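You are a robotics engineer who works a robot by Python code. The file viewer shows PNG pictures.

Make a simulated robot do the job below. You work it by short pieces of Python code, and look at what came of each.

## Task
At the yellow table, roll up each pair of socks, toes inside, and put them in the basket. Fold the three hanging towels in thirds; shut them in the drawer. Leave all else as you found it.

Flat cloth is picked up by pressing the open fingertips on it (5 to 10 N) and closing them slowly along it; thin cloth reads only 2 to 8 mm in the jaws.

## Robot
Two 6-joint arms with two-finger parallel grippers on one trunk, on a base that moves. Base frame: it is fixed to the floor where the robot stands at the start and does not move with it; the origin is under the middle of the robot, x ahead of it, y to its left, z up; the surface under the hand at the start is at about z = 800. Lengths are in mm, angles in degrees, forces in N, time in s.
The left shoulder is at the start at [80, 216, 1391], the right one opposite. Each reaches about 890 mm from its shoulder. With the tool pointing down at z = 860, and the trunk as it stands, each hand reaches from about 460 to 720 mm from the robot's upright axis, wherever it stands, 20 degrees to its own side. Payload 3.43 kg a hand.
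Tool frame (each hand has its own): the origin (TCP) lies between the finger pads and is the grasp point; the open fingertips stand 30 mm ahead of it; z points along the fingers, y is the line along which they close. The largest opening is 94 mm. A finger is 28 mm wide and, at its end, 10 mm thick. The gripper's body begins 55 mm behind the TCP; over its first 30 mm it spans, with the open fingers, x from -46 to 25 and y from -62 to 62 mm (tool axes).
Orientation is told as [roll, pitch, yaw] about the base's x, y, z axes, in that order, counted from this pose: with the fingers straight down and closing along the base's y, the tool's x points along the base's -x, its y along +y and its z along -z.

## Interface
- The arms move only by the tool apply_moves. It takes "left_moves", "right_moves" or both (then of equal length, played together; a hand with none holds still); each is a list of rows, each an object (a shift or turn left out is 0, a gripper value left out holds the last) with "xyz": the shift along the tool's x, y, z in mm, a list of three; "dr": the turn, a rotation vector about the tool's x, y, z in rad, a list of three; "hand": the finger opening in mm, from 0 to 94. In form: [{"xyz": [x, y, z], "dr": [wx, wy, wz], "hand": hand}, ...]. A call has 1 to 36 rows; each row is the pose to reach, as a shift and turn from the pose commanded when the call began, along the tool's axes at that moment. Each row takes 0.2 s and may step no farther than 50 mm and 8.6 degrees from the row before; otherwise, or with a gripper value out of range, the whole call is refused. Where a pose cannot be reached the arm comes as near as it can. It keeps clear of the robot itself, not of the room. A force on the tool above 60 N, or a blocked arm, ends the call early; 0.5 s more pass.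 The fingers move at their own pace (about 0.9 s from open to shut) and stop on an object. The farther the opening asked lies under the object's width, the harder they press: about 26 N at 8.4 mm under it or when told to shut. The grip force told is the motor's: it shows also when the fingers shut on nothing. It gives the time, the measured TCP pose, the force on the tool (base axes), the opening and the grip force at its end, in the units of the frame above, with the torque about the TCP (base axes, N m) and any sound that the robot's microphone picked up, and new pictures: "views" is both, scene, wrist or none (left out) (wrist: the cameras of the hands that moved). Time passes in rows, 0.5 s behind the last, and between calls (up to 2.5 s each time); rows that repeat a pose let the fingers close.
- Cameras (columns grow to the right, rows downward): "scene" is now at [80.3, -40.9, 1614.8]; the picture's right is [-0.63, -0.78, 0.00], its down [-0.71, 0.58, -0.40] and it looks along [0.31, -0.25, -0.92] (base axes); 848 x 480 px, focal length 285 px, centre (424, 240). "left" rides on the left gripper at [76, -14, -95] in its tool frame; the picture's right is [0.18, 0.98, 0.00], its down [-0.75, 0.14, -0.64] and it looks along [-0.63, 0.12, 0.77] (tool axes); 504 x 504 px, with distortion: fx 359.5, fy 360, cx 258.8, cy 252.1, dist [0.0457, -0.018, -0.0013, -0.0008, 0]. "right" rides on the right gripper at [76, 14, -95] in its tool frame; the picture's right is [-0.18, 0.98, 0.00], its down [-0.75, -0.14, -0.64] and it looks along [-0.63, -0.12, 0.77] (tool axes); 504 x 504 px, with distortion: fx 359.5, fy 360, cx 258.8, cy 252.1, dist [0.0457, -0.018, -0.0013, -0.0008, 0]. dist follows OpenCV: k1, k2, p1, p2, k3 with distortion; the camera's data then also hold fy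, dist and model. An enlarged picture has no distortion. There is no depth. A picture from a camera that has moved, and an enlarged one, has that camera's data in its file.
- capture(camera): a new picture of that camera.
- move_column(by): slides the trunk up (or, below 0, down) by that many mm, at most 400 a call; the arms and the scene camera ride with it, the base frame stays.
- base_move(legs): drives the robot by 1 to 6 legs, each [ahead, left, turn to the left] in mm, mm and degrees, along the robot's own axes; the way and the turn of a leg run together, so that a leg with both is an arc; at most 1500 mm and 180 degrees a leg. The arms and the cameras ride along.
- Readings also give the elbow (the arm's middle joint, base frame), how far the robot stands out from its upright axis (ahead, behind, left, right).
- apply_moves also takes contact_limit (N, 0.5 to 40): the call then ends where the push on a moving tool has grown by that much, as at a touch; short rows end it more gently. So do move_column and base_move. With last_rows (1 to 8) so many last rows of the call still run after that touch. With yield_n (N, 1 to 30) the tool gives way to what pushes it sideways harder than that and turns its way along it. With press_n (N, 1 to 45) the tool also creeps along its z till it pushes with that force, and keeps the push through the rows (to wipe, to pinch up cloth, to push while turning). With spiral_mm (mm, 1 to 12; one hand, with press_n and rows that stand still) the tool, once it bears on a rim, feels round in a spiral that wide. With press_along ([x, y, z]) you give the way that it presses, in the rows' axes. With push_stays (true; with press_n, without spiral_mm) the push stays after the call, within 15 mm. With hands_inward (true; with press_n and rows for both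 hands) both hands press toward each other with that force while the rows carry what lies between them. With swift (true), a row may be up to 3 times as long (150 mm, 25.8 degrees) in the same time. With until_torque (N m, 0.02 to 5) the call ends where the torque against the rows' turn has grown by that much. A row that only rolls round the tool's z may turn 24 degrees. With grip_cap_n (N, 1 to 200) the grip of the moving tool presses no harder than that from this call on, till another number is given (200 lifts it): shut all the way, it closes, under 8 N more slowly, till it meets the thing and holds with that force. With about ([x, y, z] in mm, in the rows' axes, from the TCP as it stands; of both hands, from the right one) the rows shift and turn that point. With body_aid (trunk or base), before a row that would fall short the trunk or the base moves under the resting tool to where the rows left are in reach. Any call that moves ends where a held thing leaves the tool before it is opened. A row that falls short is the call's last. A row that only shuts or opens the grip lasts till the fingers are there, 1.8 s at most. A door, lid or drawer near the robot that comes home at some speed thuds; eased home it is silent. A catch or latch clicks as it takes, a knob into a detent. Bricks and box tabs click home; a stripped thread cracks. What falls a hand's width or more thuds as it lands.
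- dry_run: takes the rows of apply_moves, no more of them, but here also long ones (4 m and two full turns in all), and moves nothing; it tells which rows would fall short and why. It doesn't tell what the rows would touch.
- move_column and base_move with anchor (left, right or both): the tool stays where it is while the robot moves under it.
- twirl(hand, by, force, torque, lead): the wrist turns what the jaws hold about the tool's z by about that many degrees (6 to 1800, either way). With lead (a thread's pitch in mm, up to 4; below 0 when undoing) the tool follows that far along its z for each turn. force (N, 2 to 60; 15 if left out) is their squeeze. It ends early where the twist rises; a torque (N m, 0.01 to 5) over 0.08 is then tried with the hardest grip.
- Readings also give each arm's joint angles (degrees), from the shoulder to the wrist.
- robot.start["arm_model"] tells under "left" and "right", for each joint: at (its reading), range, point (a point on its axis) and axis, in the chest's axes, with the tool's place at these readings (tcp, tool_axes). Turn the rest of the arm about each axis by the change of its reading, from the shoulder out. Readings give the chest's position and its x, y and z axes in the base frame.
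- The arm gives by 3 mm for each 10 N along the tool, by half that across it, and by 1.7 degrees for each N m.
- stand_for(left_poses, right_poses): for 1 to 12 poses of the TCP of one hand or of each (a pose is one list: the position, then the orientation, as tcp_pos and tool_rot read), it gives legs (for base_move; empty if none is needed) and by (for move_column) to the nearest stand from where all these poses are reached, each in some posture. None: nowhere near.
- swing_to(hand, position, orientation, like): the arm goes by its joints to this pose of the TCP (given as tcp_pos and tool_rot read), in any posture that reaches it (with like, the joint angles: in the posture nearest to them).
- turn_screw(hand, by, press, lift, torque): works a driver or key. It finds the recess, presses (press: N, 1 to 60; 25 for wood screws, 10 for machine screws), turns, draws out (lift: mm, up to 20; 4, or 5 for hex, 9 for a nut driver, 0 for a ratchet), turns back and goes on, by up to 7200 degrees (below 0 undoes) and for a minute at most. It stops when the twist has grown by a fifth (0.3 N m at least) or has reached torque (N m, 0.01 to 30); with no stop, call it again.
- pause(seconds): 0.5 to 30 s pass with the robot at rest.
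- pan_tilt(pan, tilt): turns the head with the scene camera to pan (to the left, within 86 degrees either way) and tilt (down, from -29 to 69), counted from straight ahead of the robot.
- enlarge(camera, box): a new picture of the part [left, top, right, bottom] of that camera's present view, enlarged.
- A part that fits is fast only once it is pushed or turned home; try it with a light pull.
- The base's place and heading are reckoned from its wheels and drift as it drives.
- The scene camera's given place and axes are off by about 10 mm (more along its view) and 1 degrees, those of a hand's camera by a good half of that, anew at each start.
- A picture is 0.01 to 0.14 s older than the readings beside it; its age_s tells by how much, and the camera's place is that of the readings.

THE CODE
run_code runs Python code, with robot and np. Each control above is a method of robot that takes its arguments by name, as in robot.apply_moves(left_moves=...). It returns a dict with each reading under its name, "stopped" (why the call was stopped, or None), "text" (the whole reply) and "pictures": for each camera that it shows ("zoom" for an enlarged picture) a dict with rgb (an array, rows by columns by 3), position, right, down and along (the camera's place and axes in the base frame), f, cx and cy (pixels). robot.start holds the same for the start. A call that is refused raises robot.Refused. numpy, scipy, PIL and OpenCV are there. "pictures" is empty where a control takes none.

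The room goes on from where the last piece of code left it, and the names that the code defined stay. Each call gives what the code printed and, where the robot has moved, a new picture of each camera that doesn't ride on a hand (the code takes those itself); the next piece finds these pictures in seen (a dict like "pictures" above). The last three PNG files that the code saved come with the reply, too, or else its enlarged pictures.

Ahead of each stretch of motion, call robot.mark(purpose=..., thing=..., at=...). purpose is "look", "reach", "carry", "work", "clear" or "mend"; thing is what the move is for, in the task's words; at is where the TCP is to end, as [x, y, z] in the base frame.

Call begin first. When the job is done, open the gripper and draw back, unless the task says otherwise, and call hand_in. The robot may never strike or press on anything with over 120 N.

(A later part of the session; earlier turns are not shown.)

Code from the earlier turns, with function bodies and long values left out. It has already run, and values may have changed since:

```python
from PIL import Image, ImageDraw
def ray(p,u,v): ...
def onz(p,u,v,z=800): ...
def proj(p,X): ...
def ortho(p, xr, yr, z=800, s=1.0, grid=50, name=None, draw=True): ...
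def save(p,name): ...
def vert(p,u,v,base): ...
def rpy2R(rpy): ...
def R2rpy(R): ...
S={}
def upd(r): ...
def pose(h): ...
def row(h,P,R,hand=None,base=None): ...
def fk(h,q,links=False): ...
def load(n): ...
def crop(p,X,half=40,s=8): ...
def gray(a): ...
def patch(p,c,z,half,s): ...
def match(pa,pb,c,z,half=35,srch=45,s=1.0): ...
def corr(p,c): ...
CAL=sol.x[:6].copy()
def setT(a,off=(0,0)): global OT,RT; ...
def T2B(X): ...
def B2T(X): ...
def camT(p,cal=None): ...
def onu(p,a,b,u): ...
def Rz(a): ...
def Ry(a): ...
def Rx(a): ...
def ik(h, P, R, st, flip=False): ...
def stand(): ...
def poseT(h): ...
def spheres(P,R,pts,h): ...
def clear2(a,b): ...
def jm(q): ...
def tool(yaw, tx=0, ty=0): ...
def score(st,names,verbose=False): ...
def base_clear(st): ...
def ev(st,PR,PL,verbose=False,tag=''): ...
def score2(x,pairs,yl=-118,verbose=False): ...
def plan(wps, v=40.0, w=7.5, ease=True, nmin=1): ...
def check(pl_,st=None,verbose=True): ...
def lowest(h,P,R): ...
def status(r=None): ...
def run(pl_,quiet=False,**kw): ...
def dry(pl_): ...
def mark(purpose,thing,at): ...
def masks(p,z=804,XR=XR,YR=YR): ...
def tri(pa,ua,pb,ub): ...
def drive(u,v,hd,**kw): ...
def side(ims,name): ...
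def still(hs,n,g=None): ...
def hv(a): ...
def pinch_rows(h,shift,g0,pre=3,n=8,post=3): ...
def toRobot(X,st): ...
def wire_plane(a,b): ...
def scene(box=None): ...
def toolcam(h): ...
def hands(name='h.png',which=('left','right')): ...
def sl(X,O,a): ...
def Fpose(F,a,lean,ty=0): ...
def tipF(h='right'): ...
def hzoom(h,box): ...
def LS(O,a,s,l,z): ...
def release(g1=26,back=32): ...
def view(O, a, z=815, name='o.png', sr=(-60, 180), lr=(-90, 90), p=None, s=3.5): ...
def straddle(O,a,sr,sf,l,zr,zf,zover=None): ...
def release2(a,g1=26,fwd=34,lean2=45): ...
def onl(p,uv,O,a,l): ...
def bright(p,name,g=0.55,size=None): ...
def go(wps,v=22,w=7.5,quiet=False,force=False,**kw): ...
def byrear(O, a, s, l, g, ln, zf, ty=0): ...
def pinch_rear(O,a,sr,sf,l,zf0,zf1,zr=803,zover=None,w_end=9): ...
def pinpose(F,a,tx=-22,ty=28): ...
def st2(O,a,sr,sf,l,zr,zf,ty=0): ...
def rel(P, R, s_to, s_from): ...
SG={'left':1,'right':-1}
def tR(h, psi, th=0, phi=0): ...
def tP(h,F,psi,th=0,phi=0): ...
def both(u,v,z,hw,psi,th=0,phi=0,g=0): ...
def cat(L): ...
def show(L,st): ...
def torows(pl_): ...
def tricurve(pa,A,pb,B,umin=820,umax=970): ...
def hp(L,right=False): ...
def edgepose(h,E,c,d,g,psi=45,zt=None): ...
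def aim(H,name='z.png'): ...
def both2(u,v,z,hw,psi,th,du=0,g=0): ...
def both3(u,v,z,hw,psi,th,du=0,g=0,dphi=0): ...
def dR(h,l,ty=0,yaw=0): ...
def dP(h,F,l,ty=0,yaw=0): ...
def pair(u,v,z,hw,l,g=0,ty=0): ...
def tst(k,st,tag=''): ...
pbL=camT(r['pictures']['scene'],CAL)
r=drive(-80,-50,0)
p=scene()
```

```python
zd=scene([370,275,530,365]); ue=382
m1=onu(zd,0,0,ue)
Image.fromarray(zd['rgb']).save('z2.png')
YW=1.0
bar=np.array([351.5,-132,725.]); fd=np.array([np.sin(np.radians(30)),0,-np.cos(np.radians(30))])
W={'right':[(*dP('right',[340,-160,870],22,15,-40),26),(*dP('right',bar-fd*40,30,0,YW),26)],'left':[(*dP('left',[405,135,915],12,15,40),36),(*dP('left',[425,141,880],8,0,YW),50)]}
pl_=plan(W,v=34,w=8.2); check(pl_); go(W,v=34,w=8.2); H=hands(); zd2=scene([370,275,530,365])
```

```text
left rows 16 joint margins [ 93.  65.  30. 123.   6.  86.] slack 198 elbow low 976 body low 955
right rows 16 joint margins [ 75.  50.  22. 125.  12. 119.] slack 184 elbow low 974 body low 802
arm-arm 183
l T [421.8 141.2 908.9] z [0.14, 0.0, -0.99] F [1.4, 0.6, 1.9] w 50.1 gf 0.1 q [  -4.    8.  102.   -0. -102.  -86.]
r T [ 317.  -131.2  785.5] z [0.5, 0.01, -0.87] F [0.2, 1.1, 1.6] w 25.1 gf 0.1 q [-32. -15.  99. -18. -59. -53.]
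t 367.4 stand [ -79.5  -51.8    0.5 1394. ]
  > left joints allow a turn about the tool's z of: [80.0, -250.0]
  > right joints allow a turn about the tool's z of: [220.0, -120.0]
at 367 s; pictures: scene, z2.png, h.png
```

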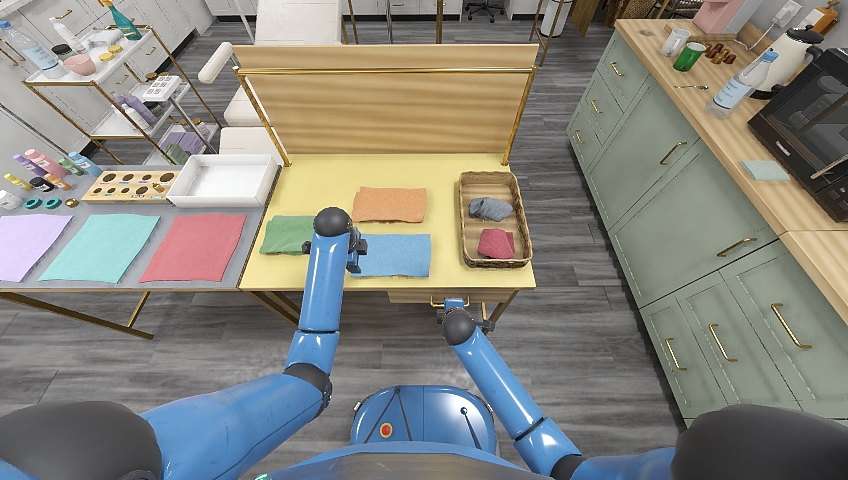

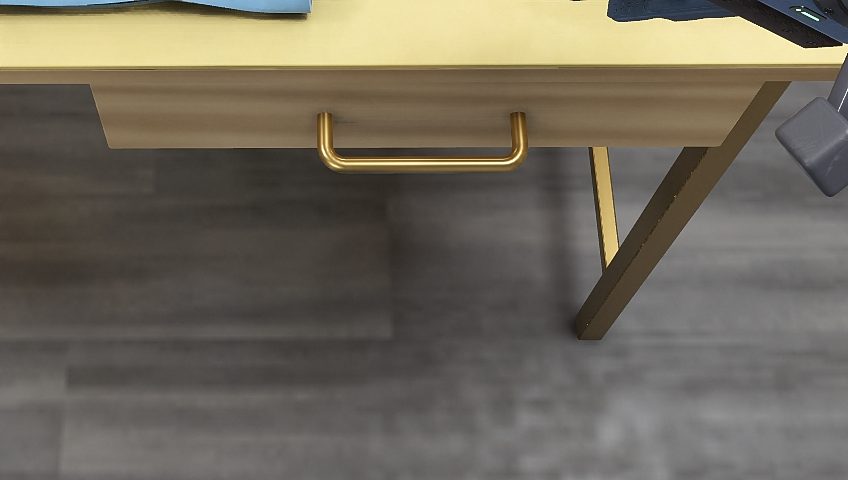

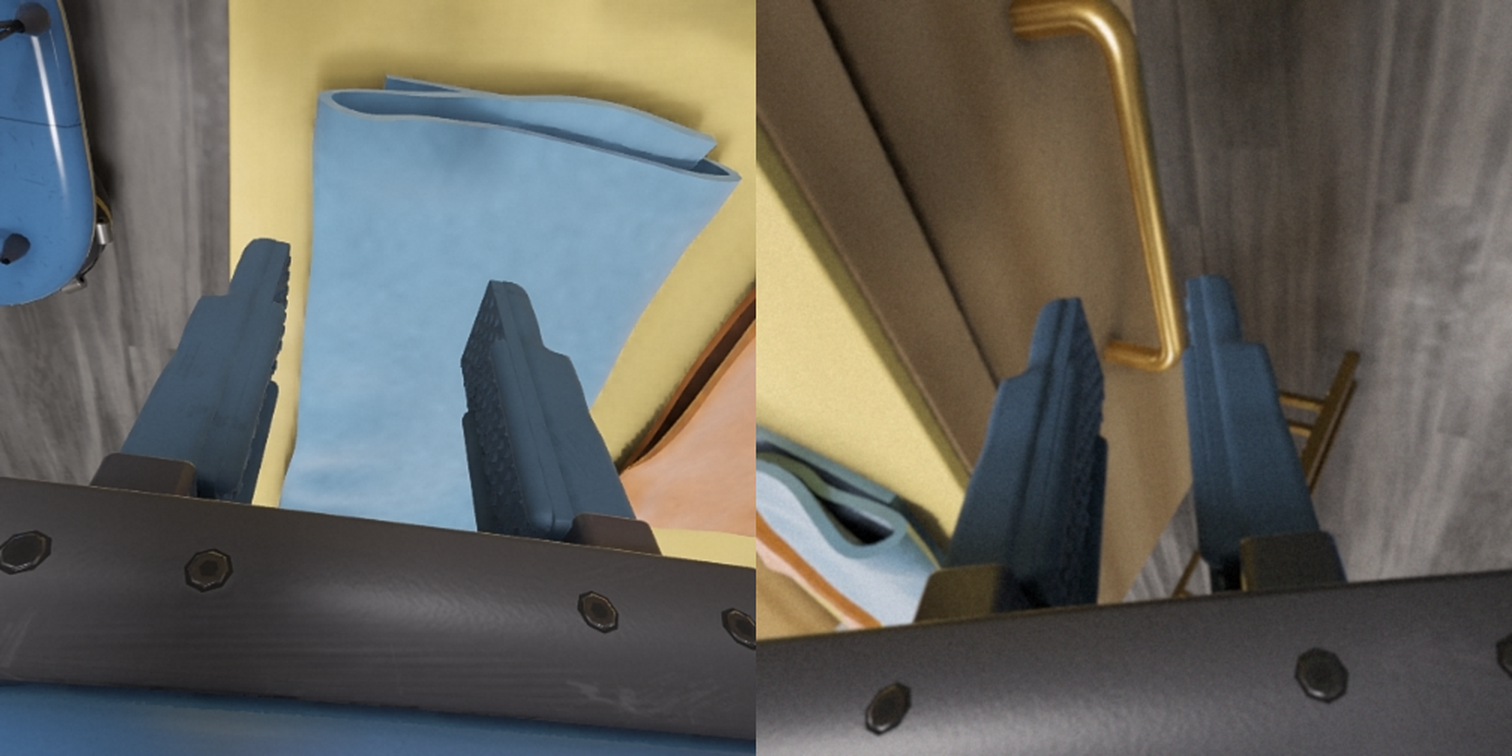

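```python
Hr=H['right']
print('mount R',tri(zd,(518,115),Hr,((1016-756)/1.5,20/1.5)),'mount L',tri(zd,(325,116),Hr,((1106-756)/1.5,353/1.5)))
print('corner R',tri(zd,(515,161),Hr,((1108-756)/1.5,25/1.5)),'corner L',tri(zd,(331,161),Hr,((1166-756)/1.5,357/1.5)))
X=tricurve(zd,[(380,164),(420,164),(470,164)],Hr,hp([(1122,60),(1137,140),(1152,220),(1166,320)],True),umin=320,umax=400); print(X)
P,R=poseT('right'); print([((x[:3]-tipF())@R).round(1) for x in X])
```

```text
mount R (array([ 384.7, -196.6,  713.4]), np.float64(2.822294183151238)) mount L (array([382.9, -78.2, 713.9]), np.float64(0.3136607653648982))
corner R (array([ 355.2, -192.9,  712.7]), np.float64(3.3374434505022985)) corner L (array([354.5, -81.8, 712.4]), np.float64(0.8647966550626072))
[[ 356.  -112.   704.     0.1]
 [ 357.  -137.   701.     0. ]
 [ 357.  -168.   703.     0.1]]
[array([-18.7,   6.3,  60.3]), array([ 6.3,  7.4, 63.2]), array([37.3,  7. , 61.2])]
at 367 s; pictures: none, as the robot has not moved
```

```python
bar=np.array([354.5,-137,713.])
go({'right':[(*dP('right',bar-fd*18,30,0,YW),24),(*dP('right',bar+fd*12,30,0,YW),23)]},v=20,quiet=True)
run(still(['right'],4,0)); H=hands(which=('right',))
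```

```text
l T [421.5 141.4 908.8] z [0.14, 0.0, -0.99] F [1.7, 0.4, 2.1] w 50.1 gf 0.0 q [  -4.    7.  102.   -0. -102.  -86.]
r T [ 345.9 -137.   729.2] z [0.5, 0.01, -0.87] F [-0.5, 0.6, 0.9] w 9.8 gf 25.6 q [-28.  -9.  83. -18. -48. -54.]
t 370.1 stand [ -79.4  -51.8    0.5 1394. ]
  > left_mean force: [1.56, 0.36, 2.13]
  > right_mean force: [-0.52, 1.23, 1.15]
  > right joints allow a turn about the tool's z of: [220.0, -110.0]
at 370 s; pictures: scene, h.png
```

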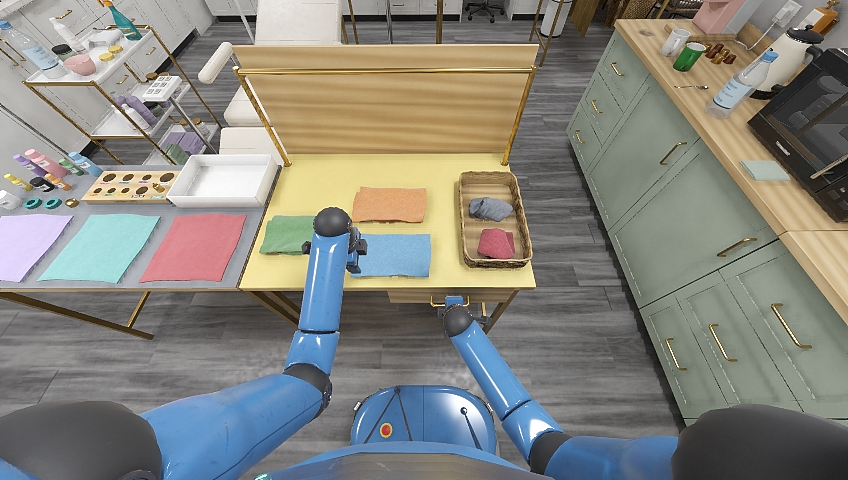

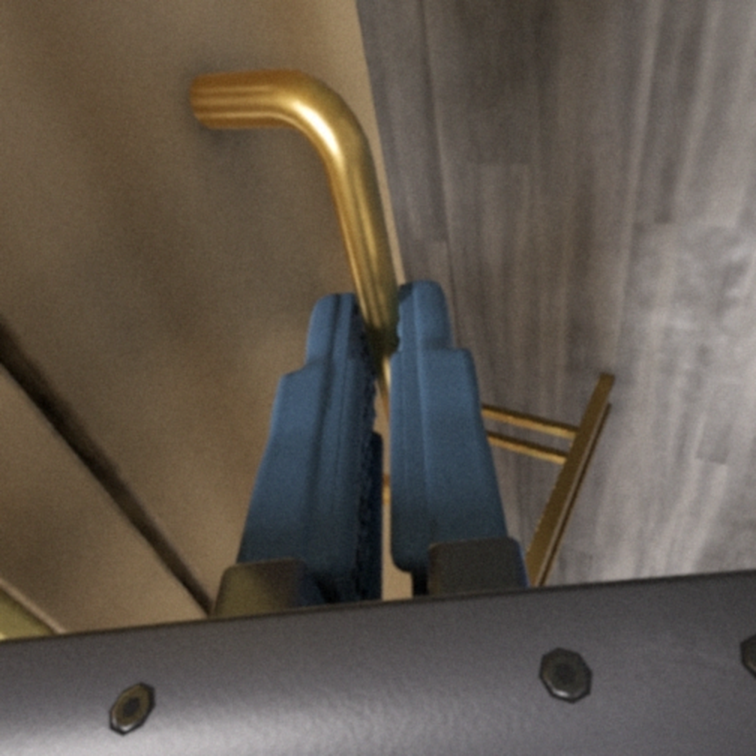

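```python
P0=tipF(); bar0=P0-fd*9; dd=hv(180+0.95)
def hpose(s,l):
    f=Rz(YW)@np.array([np.sin(np.radians(l)),0,-np.cos(np.radians(l))]); return (*dP('right',bar0+dd*s+f*9,l,0,YW),0)
mark('work','drawer, open',hpose(255,14)[0])
L={'right':[hpose(s,30-16*s/255) for s in(4,12,26,46,70,95,120,145,165,180,190)]}
check(L); dry(L); r=run(L,yield_n=10); H=hands(which=('right',))
```

```text
right rows 11 joint margins [ 54.  38.  47. 146.  53. 118.] slack 127 elbow low 975 body low 746
arm-arm 218
dry: every row is in reach
l T [421.6 141.1 908.8] z [0.14, 0.0, -0.99] F [2.0, 0.9, 1.5] w 50.1 gf 0.0 q [  -4.    7.  102.   -0. -102.  -86.]
r T [ 159.9 -139.8  731.3] z [0.32, -0.0, -0.95] F [3.1, -2.8, 4.2] w 9.8 gf 26.3 q [-54. -27. 100. -17. -63. -31.]
t 372.7 stand [ -79.3  -52.2    0.5 1394.1]
  > right joints allow a turn about the tool's z of: [200.0, -140.0]
at 373 s; pictures: scene, h.png
```

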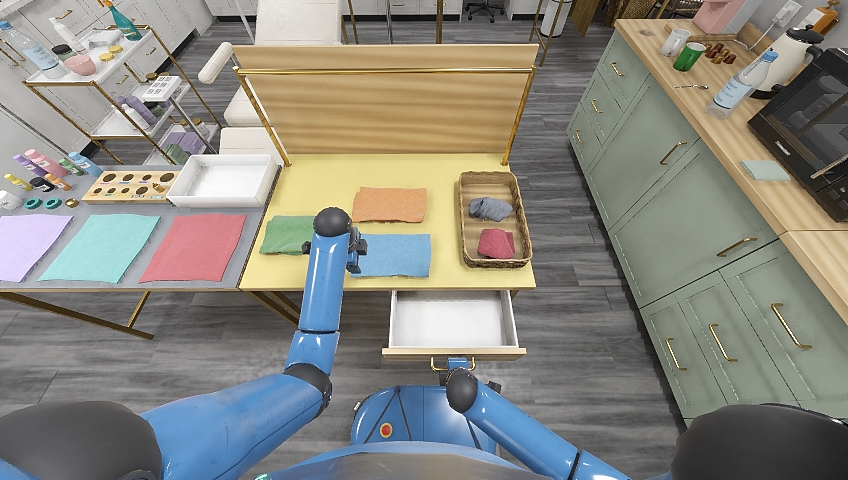

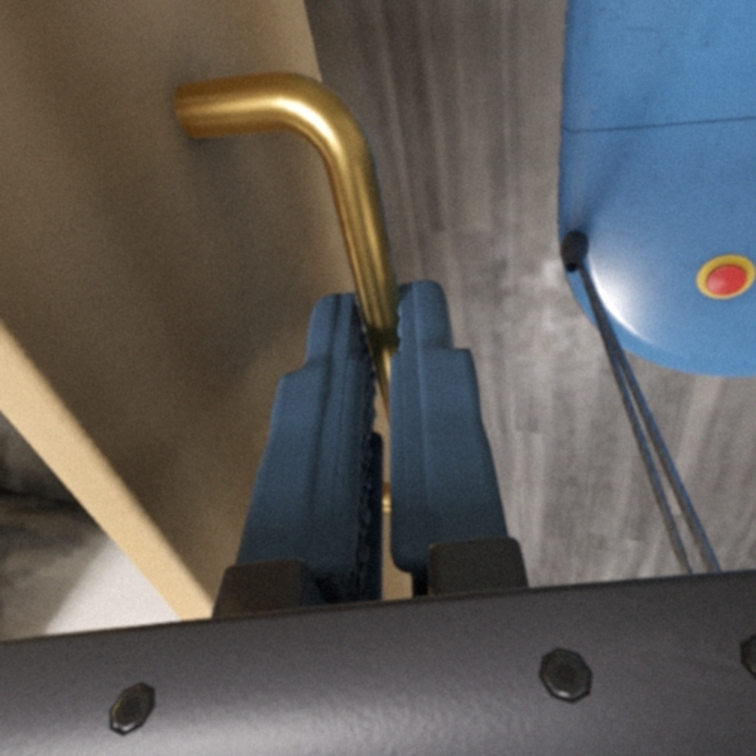

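```python
L={'right':[hpose(s,30-16*s/255) for s in(200,212,224,236,247,255)]}
check(L); dry(L); r=run(L,contact_limit=10); H=hands(which=('right',)); zd=scene([365,270,560,400]); Image.fromarray(zd['rgb']).save('z2.png')
```

```text
right rows 6 joint margins [ 37.  35.  44. 148.  48. 143.] slack 192 elbow low 1002 body low 764
arm-arm 217
dry: right hand would fall short: row 4, 5, 6 (row 4: the arm would meet the robot's body; short by 4.0 mm and 0.0 degrees; no clear posture reaches the last pose from here; it does with the base 0.0 mm ahead and 100.0 to the left; it does with the tool turned by [-8.0, 13.0, -2.0] degrees about the base axes; with body_aid the robot looks for a place from which the rows are in reach)
l T [421.6 141.1 908.8] z [0.14, 0.0, -0.99] F [2.0, 0.8, 1.5] w 50.1 gf 0.0 q [  -4.    7.  102.   -0. -102.  -86.]
r T [ 119.3 -140.6  731.6] z [0.26, 0.0, -0.96] F [2.7, -3.4, 5.6] w 9.8 gf 26.2 q [-63. -30. 102. -15. -66. -22.]
t 374.7 stand [ -79.3  -52.3    0.5 1394. ]
  > right hand out of reach, approached as far as the arm can: row 4 (row 4: the arm would meet the robot's body; short by 4.0 mm and 0.0 degrees)
  > right joints allow a turn about the tool's z of: [50.0, -150.0]
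at 375 s; pictures: scene, h.png, z2.png
```

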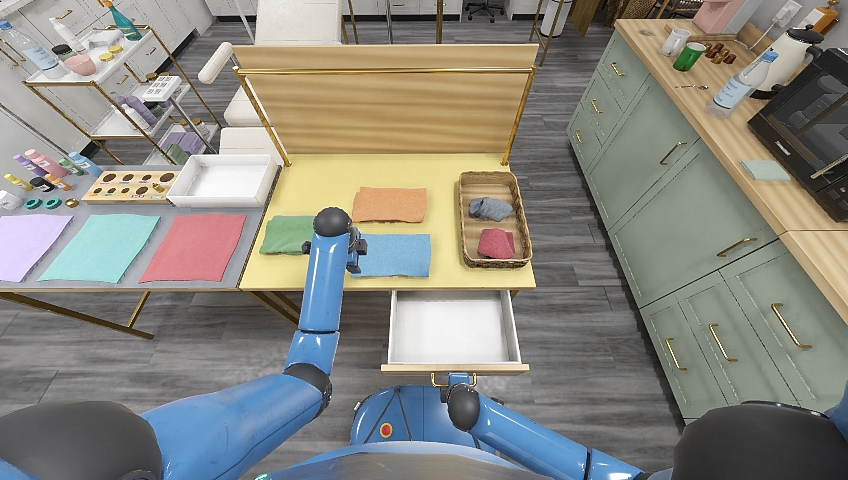

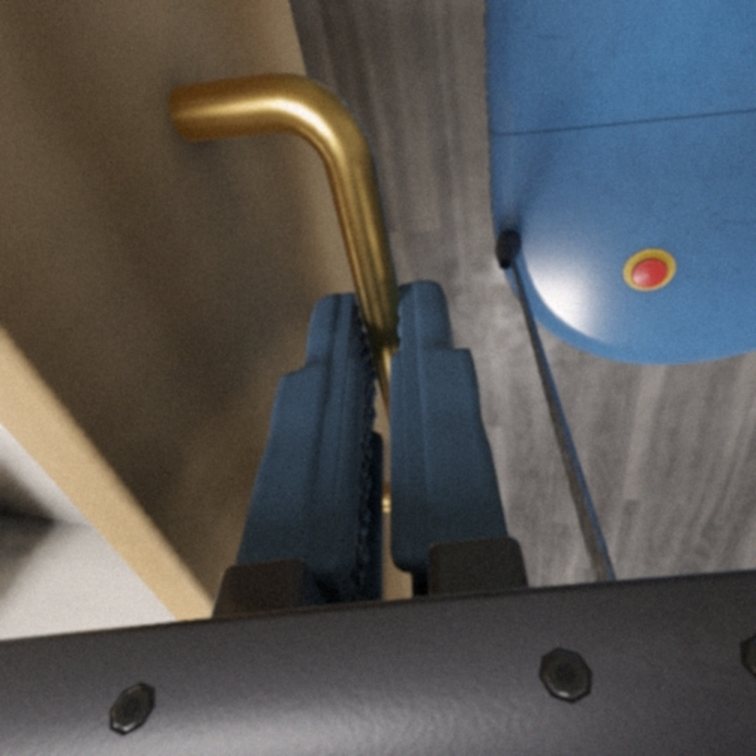

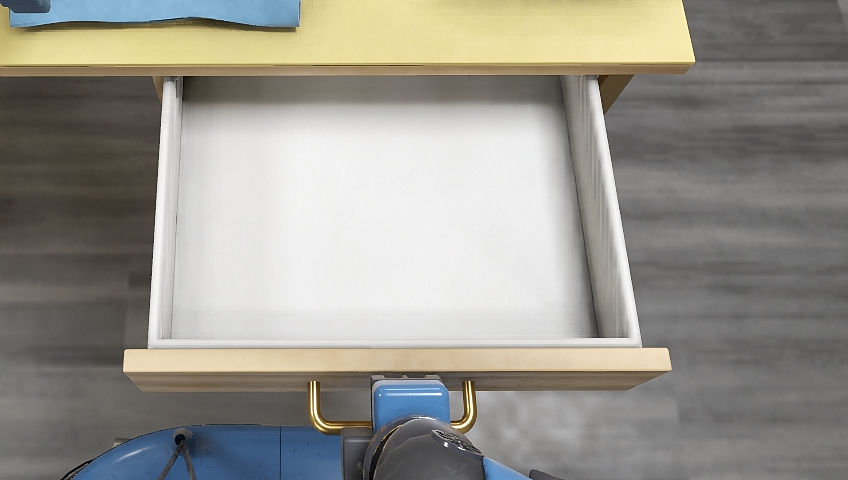

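```python
uf=383.8-232
print('front top corners',onu(zd,123,372,uf),onu(zd,671,370,uf),'inner',onz(zd,125,350,768),onz(zd,668,348,768))
for z in(745,755):
    print(z,'box top outer',onz(zd,149,347,z),onz(zd,641,346,z),'inner',onz(zd,160,339,z),onz(zd,629,338,z),'far',onz(zd,176,78,z),onz(zd,587,76,z))
for z in(655,665,675): print(z,'floor edges',onz(zd,172,335,z),onz(zd,598,335,z),onz(zd,183,100,z),onz(zd,565,100,z))
print(zd['position'])
```

```text
front top corners [151.8  58.7 774.8] [ 151.8 -320.9  828.7] inner [167.5  59.5 768. ] [ 174.2 -341.9  768. ]
745 box top outer [172.9  44.7 745. ] [ 178.6 -329.4  745. ] inner [178.6  36.7 745. ] [ 184.1 -321.2  745. ] far [388.7  38.2 745. ] [ 395.4 -318.2  745. ]
755 box top outer [171.5  43.5 755. ] [ 177.1 -326.3  755. ] inner [177.2  35.6 755. ] [ 182.6 -318.1  755. ] far [384.8  37.1 755. ] [ 391.5 -315.2  755. ]
655 floor edges [194.7  36.5 655. ] [ 199.5 -323.   655. ] [401.5  40.1 655. ] [ 406.4 -321.3  655. ]
665 floor edges [193.2  35.5 665. ] [ 198.  -320.2  665. ] [397.9  39.  665. ] [ 402.7 -318.5  665. ]
675 floor edges [191.8  34.6 675. ] [ 196.5 -317.4  675. ] [394.2  38.  675. ] [ 399.1 -315.8  675. ]
[  55.8  -56.5 1609.3]
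at 375 s; pictures: none, as the robot has not moved
```

```python
def byfront(h,u,v,z,l,g,ty=0):
    c=Rz(YW)@np.array([np.cos(np.radians(l)),0,np.sin(np.radians(l))])
    return (*dP(h,np.array([u,v,z],float)-c*g/2,l,ty,YW),g)
def pairf(u,v,z,hw,l,g,ty=0,gg=None):
    out={}
    for h in SG:
        X=np.array([u,v,z],float)+hv(90+YW)*SG[h]*hw; P,R,_=byfront(h,*X,l,g,ty); out[h]=(P,R,g if gg is None else gg)
    return out
mark('clear','drawer handle',[130,-140,830])
P,R=poseT('right'); c=-R[:,1] if R[0,1]<0 else R[:,1]
run({'right':[(P-c*2,R,22),(P-c*3,R,22)]},quiet=True)
mark('reach','blue towel',[418,-22,870])
k=pairf(444,56,845,78,6,52); PL,RL=poseT('left')
W={'right':[(P-c*3+[-2,0,40],R,22),(P+[25,0,125],dR('right',12,0,YW),30),(np.array([300,-70,895.]),dR('right',8,0,YW),48),k['right']],
   'left':[(PL,RL,50),(PL,RL,50),(PL*0.6+k['left'][0]*0.4,k['left'][1],52),k['left']]}
pl_=plan(W,v=36); check(pl_); go(W,v=36); H=hands()
side([ortho(H[h],(360,500),(-100,220) ,z=812,s=3,grid=20) for h in SG],'o.png')
```

```text
left rows 14 joint margins [102.  72.  45. 163.  13.  86.] slack 176 elbow low 983 body low 920
right rows 14 joint margins [ 43.  32.  20. 149.  13. 112.] slack 122 elbow low 974 body low 786
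arm-arm 60
left rows 14 joint margins [102.  72.  45. 163.  13.  86.] slack 176 elbow low 983 body low 920
right rows 14 joint margins [ 43.  32.  20. 149.  13. 112.] slack 122 elbow low 974 body low 786
arm-arm 60
Traceback (most recent call last):
  File "code178", line 16, in <module>
    pl_=plan(W,v=36); check(pl_); go(W,v=36); H=hands()
                                  ~~^^^^^^^^
  File "code73", line 6, in go
    check(pl_); raise RuntimeError('not run: '+d[:300])
                ^^^^^^^^^^^^^^^^^^^^^^^^^^^^^^^^^^^^^^^
RuntimeError: not run: right hand would fall short: row 1, 2 (row 1: the arm would meet the robot's body; short by 20.0 mm and 1.0 degrees; another posture of the arm reaches the last pose; with body_aid the robot looks for a place from which the rows are in reach)
at 376 s; pictures: scene
```

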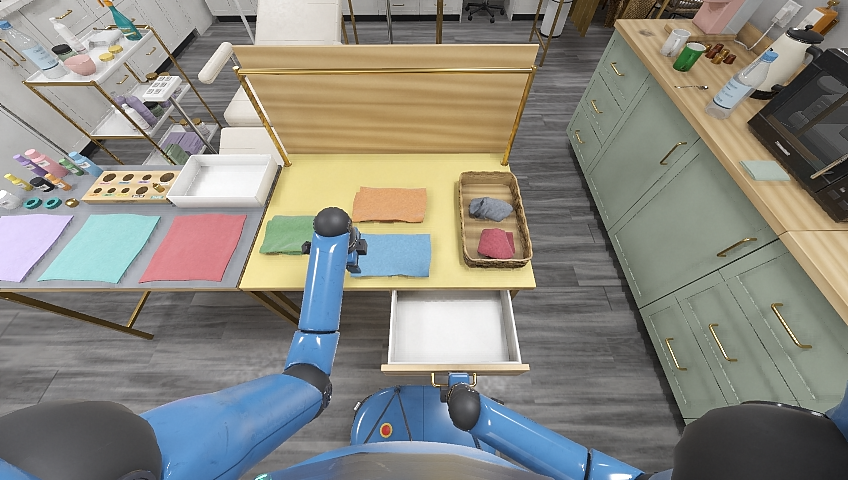

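```python
F=tipF(); print(F)
W={'right':[(*dP('right',F+[-2,0,22],9,0,YW),22),(*dP('right',F+[0,0,85],4,0,YW),24),(*dP('right',[215,-110,850],4,0,YW),40),(*dP('right',[340,-50,858],6,0,YW),52),k['right']],
   'left':[(PL,RL,50),(PL,RL,50),(PL,RL,50),(PL*0.5+k['left'][0]*0.5,k['left'][1],52),k['left']]}
pl_=plan(W,v=36); check(pl_); go(W,v=36); H=hands()
side([ortho(H[h],(360,500),(-100,220) ,z=812,s=2.4,grid=20) for h in SG],'o.png')
```

```text
[ 127.2 -138.5  701.6]
left rows 13 joint margins [102.  72.  45. 163.  13.  86.] slack 176 elbow low 983 body low 920
right rows 13 joint margins [ 50.  36.  23. 154.  12. 112.] slack 122 elbow low 974 body low 788
arm-arm 59
l T [413.8 134.2 872.6] z [0.1, 0.0, -0.99] F [1.5, -0.6, 0.6] w 53.1 gf 0.0 q [ -5.   6.  97.  -1. -98. -84.]
r T [417.2 -24.  871.9] z [0.1, -0.0, -1.0] F [0.1, 1.0, 0.5] w 51.8 gf 0.1 q [-31.  18.  82.  -3. -95. -60.]
t 378.8 stand [ -79.5  -51.9    0.5 1394. ]
  > left joints allow a turn about the tool's z of: [80.0, -250.0]
  > right joints allow a turn about the tool's z of: [230.0, -110.0]
at 379 s; pictures: scene, h.png, o.png
```

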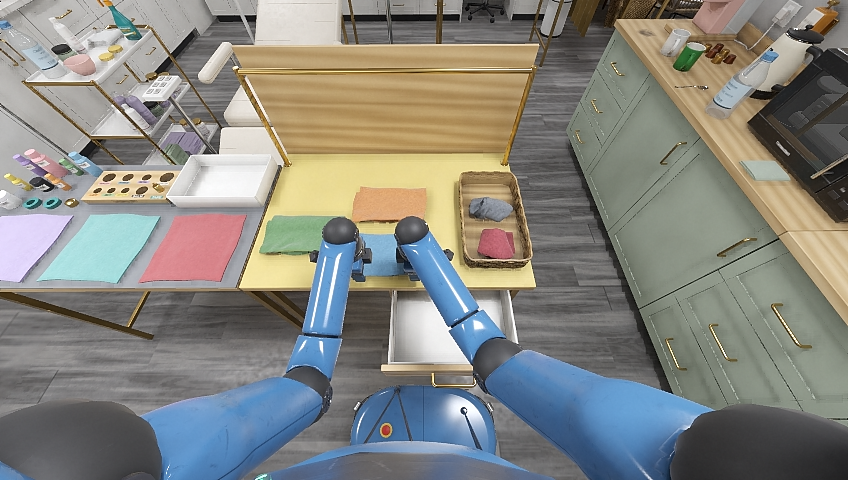

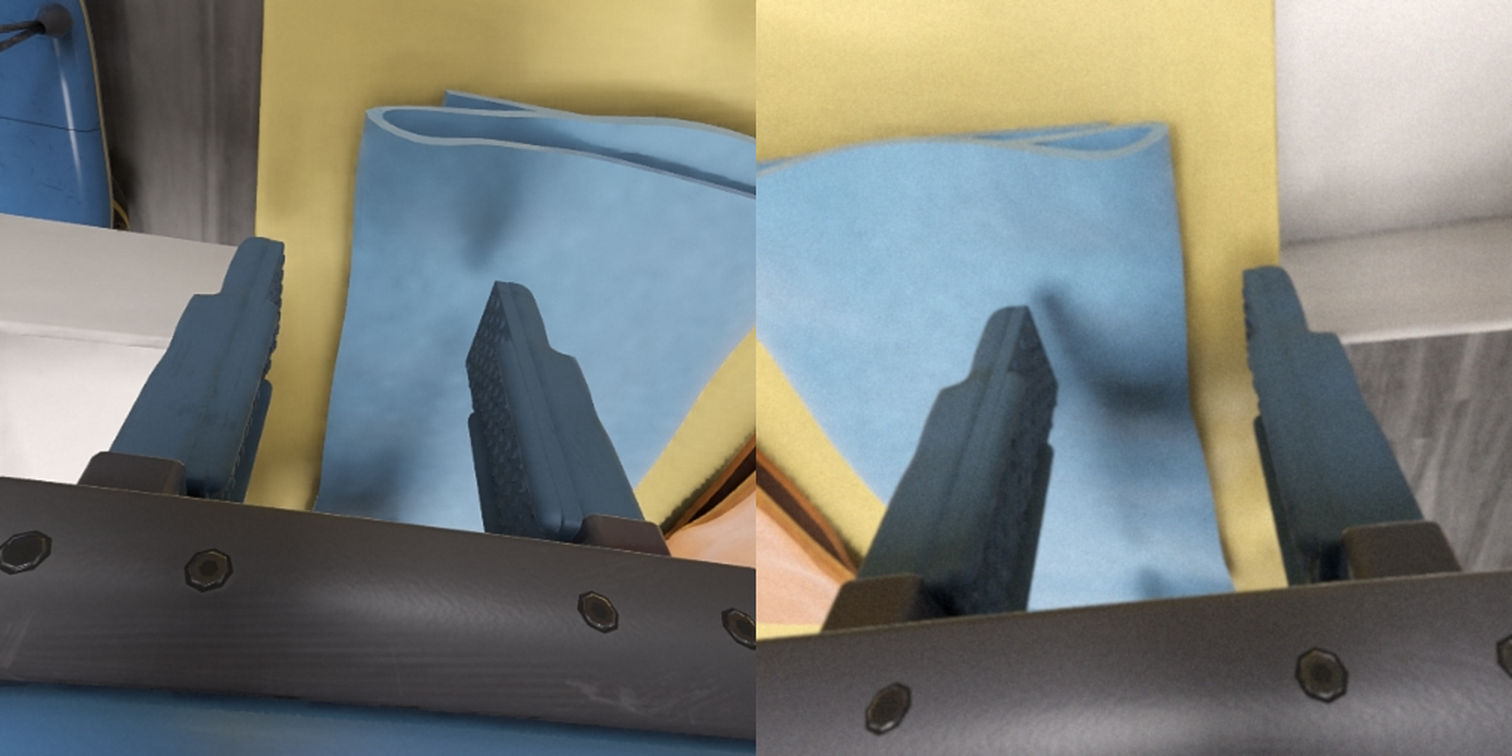

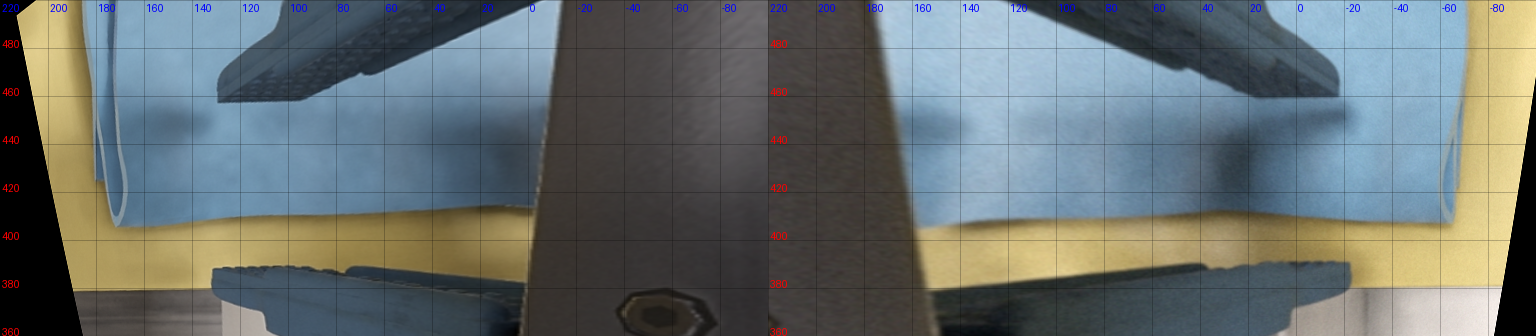

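```python
mark('work','blue towel, slide to the table edge',[357,-22,836])
go(cat([pairf(441,56,812,78,6,52)]),v=16,quiet=True)
P={h:poseT(h) for h in SG}
L={h:[(P[h][0]+hv(180+YW)*s,P[h][1],52) for s in(0,0,0,0,4,12,22,32,42,51,57)] for h in SG}
r=run(L,press_n=6); H=hands()
print([ (tipF(h)+ (lambda R: (R[:,1] if R[0,1]>0 else -R[:,1]))(poseT(h)[1])*26).round(1) for h in SG])
zs3=scene([335,225,455,315]); Image.fromarray(zs3['rgb']).save('z2.png')
```

```text
l T [355.5 131.9 835.9] z [0.12, 0.0, -0.99] F [3.3, -1.5, 9.1] w 53.5 gf 1.6 q [ -6.  -4. 102.  -1. -92. -83.]
r T [359.6 -23.  835.1] z [0.12, 0.0, -0.99] F [3.7, 0.1, 7.7] w 52.4 gf 1.7 q [-36.   9.  87.  -4. -90. -55.]
t 382.8 stand [ -80.2  -52.     0.5 1394.1]
  > left joints allow a turn about the tool's z of: [80.0, -250.0]
  > right joints allow a turn about the tool's z of: [220.0, -110.0]
[array([385. , 132.5, 809.2]), array([389.1, -22.6, 808.4])]
at 383 s; pictures: scene, h.png, z2.png
```

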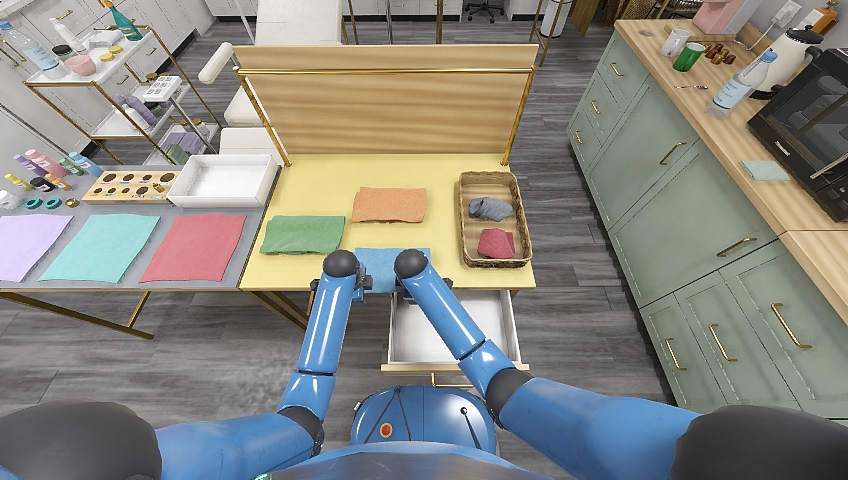

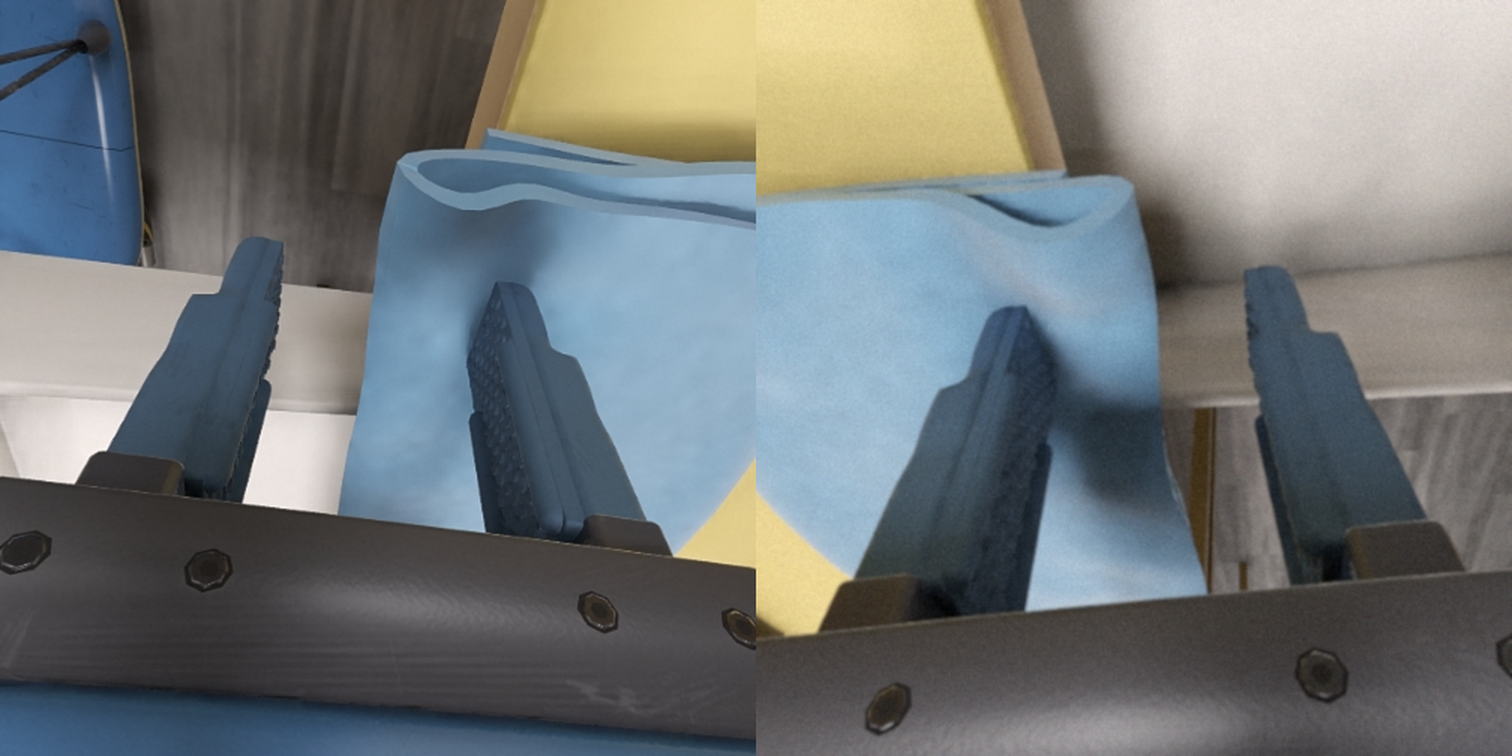

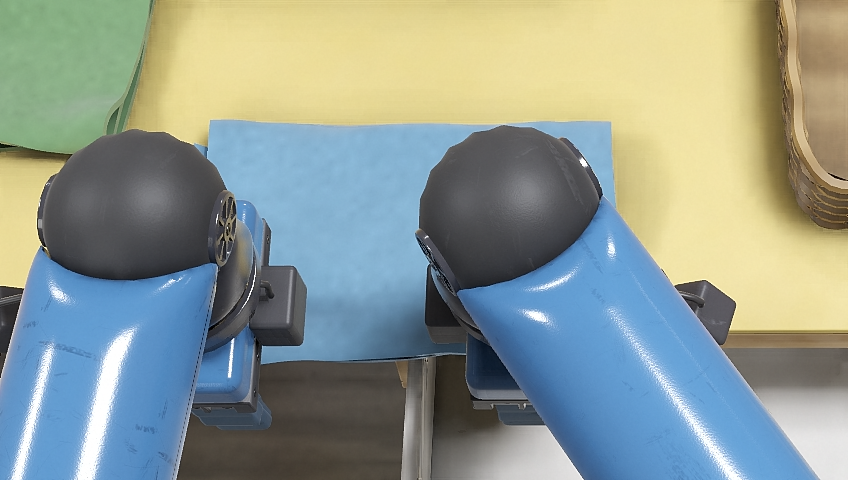

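```python
def corner(h):
    R=poseT(h)[1]; return tipF(h)+(R[:,1] if R[0,1]+R[2,1]>0 else -R[:,1])*S[h+'_gripper_width']/2
def scoop(ue):
    L={}
    for h in SG:
        C=corner(h); ut=ue[h]+1.5; L[h]=[]
        for k,(l,g) in enumerate(((13,50),(21,47),(29,44),(37,41),(45,38),(52,35),(56,32))):
            t=min(1,(k+1)/3); L[h].append(byfront(h,C[0]+(ut-C[0])*t,C[1],C[2]-(1.0 if k<3 else 0),l,g))
        for g,dz in((24,0.5),(16,1.5)): L[h].append(byfront(h,ut,C[1],C[2]+dz,56,g))
        L[h]+=[(*byfront(h,ut,C[1],C[2]+2.5,56,9.5)[:2],0)]*4
    return L
mark('reach','blue towel, grip at the edge',[352,-23,824])
L=scoop({'left':378.5,'right':380.5}); check(L); dry(L)
assert robot.dry_run(**torows(L))['text'].startswith('every')
r=run(L); H=hands(); print(corner('left'),corner('right'))
```

```text
left rows 13 joint margins [ 95.  42.  40. 135.  31.  89.] slack 182 elbow low 975 body low 792
right rows 13 joint margins [ 54.  60.  54. 108.  30. 119.] slack 129 elbow low 975 body low 791
arm-arm 59
dry: every row is in reach
l T [347.2 132.2 822.3] z [0.82, 0.01, -0.57] F [-5.9, 1.9, 4.6] w 7.8 gf 5.5 q [-11. -24. 101. -25. -24. -60.]
r T [349.6 -23.2 822.8] z [0.82, 0.02, -0.57] F [-5.6, 4.3, 5.4] w 6.4 gf 20.5 q [-52.  -7.  87. -54. -53. -15.]
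t 385.8 stand [ -81.9  -51.8    0.5 1394.1]
  > left_mean force: [-6.18, 1.8, 4.56]
  > right_mean force: [-4.7, 3.69, 4.0]
  > left joints allow a turn about the tool's z of: [110.0, -230.0]
  > right joints allow a turn about the tool's z of: [180.0, -150.0]
[374.1 132.7 808.4] [376.1 -22.5 808.4]
at 386 s; pictures: scene, h.png
```

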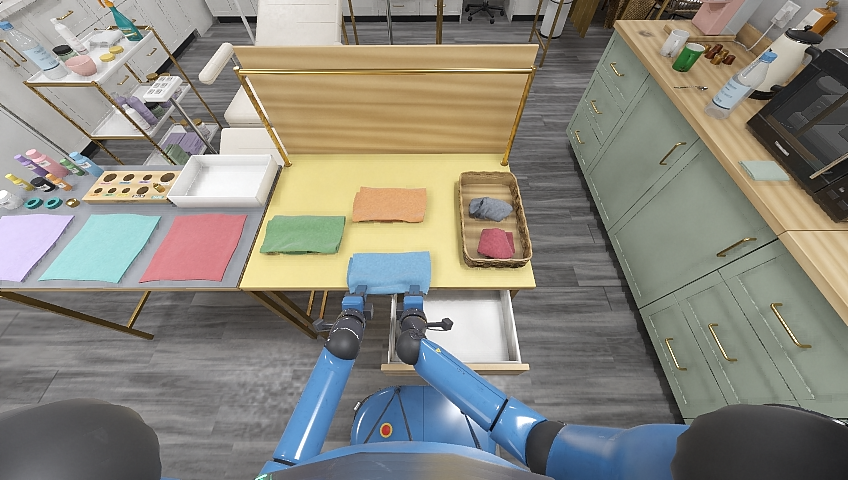

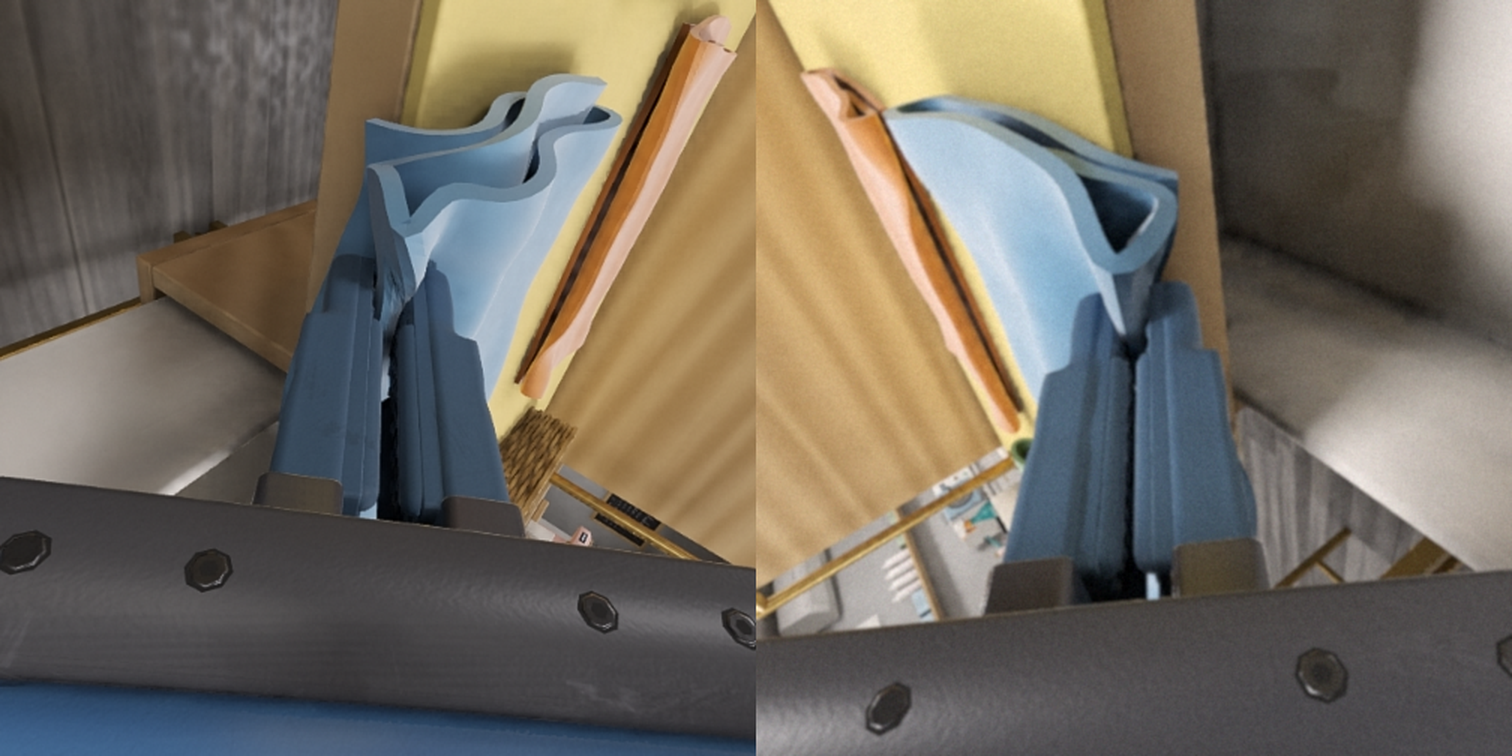

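```python
zl=hzoom('left',[180,50,380,250]); zr=hzoom('right',[150,70,350,270])
side([Image.fromarray((255*(z['rgb']/255.)**0.6).astype(np.uint8)).resize((800,800),Image.LANCZOS) for z in(zl,zr)],'z.png')
zs3=scene([335,240,445,320]); bright(zs3,'z2.png',g=0.8)
```

```text
at 386 s; pictures: z.png, z2.png
```

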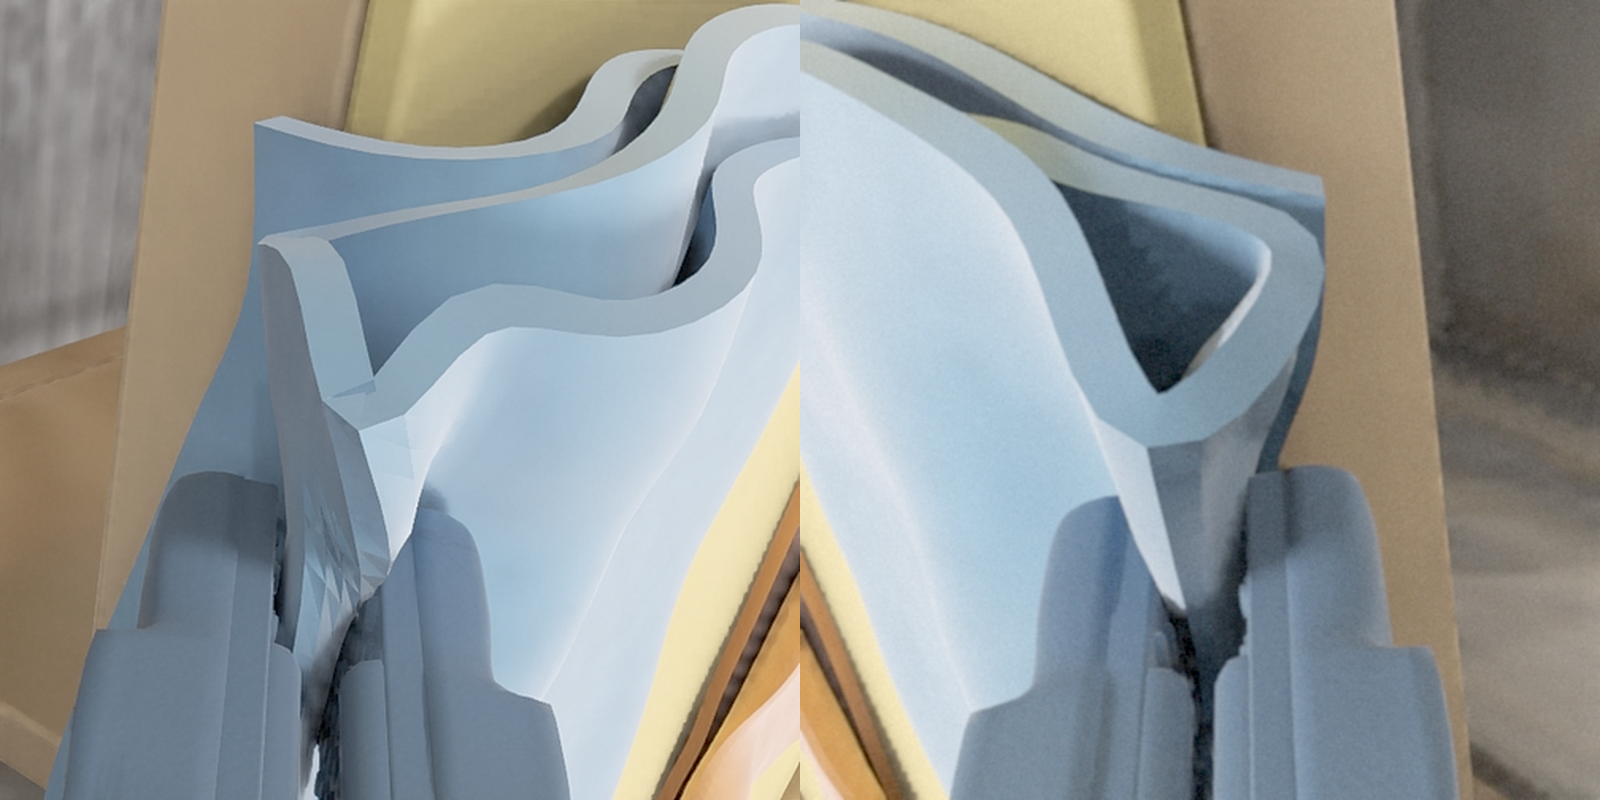

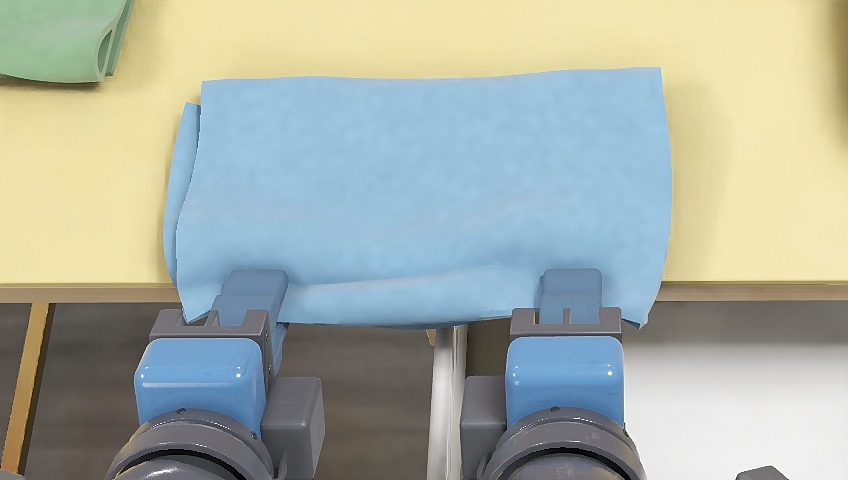

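```python
mark('mend','blue towel, grip at the edge',[345,-23,815])
C={h:corner(h) for h in SG}
L={h:[byfront(h,C[h][0]+du,C[h][1],z,l,g) for du,z,l,g in((0,810,56,20),(0,812,56,36),(3,816,56,52),(8,822,56,60),(14,823,56,62))] for h in SG}
check(L); r=run(L); H=hands()
zl=hzoom('left',[180,20,420,260]); zr=hzoom('right',[110,40,350,280])
side([Image.fromarray((255*(z['rgb']/255.)**0.6).astype(np.uint8)).resize((800,800),Image.LANCZOS) for z in(zl,zr)],'z.png')
zs3=scene([335,240,445,320]); ortho(zs3,(320,540),(-110,220),z=810,s=3,grid=20,name='o.png')
```

```text
left rows 5 joint margins [ 95.  41.  47. 134.  93. 115.] slack 183 elbow low 993 body low 790
right rows 5 joint margins [ 53.  59.  61. 107.  62. 160.] slack 130 elbow low 975 body low 790
arm-arm 59
l T [350.  132.4 814. ] z [0.83, 0.01, -0.56] F [-0.7, 1.9, 5.4] w 62.7 gf 0.0 q [-11. -24.  99. -27. -21. -58.]
r T [349.6 -24.  811.6] z [0.83, 0.01, -0.56] F [-1.5, 1.8, 0.9] w 60.3 gf 0.1 q [-53.  -6.  84. -56. -52. -12.]
t 387.5 stand [ -79.9  -51.8    0.5 1394. ]
  > left joints allow a turn about the tool's z of: [110.0, -230.0]
  > right joints allow a turn about the tool's z of: [180.0, -160.0]
at 388 s; pictures: scene, h.png, z.png, o.png
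```

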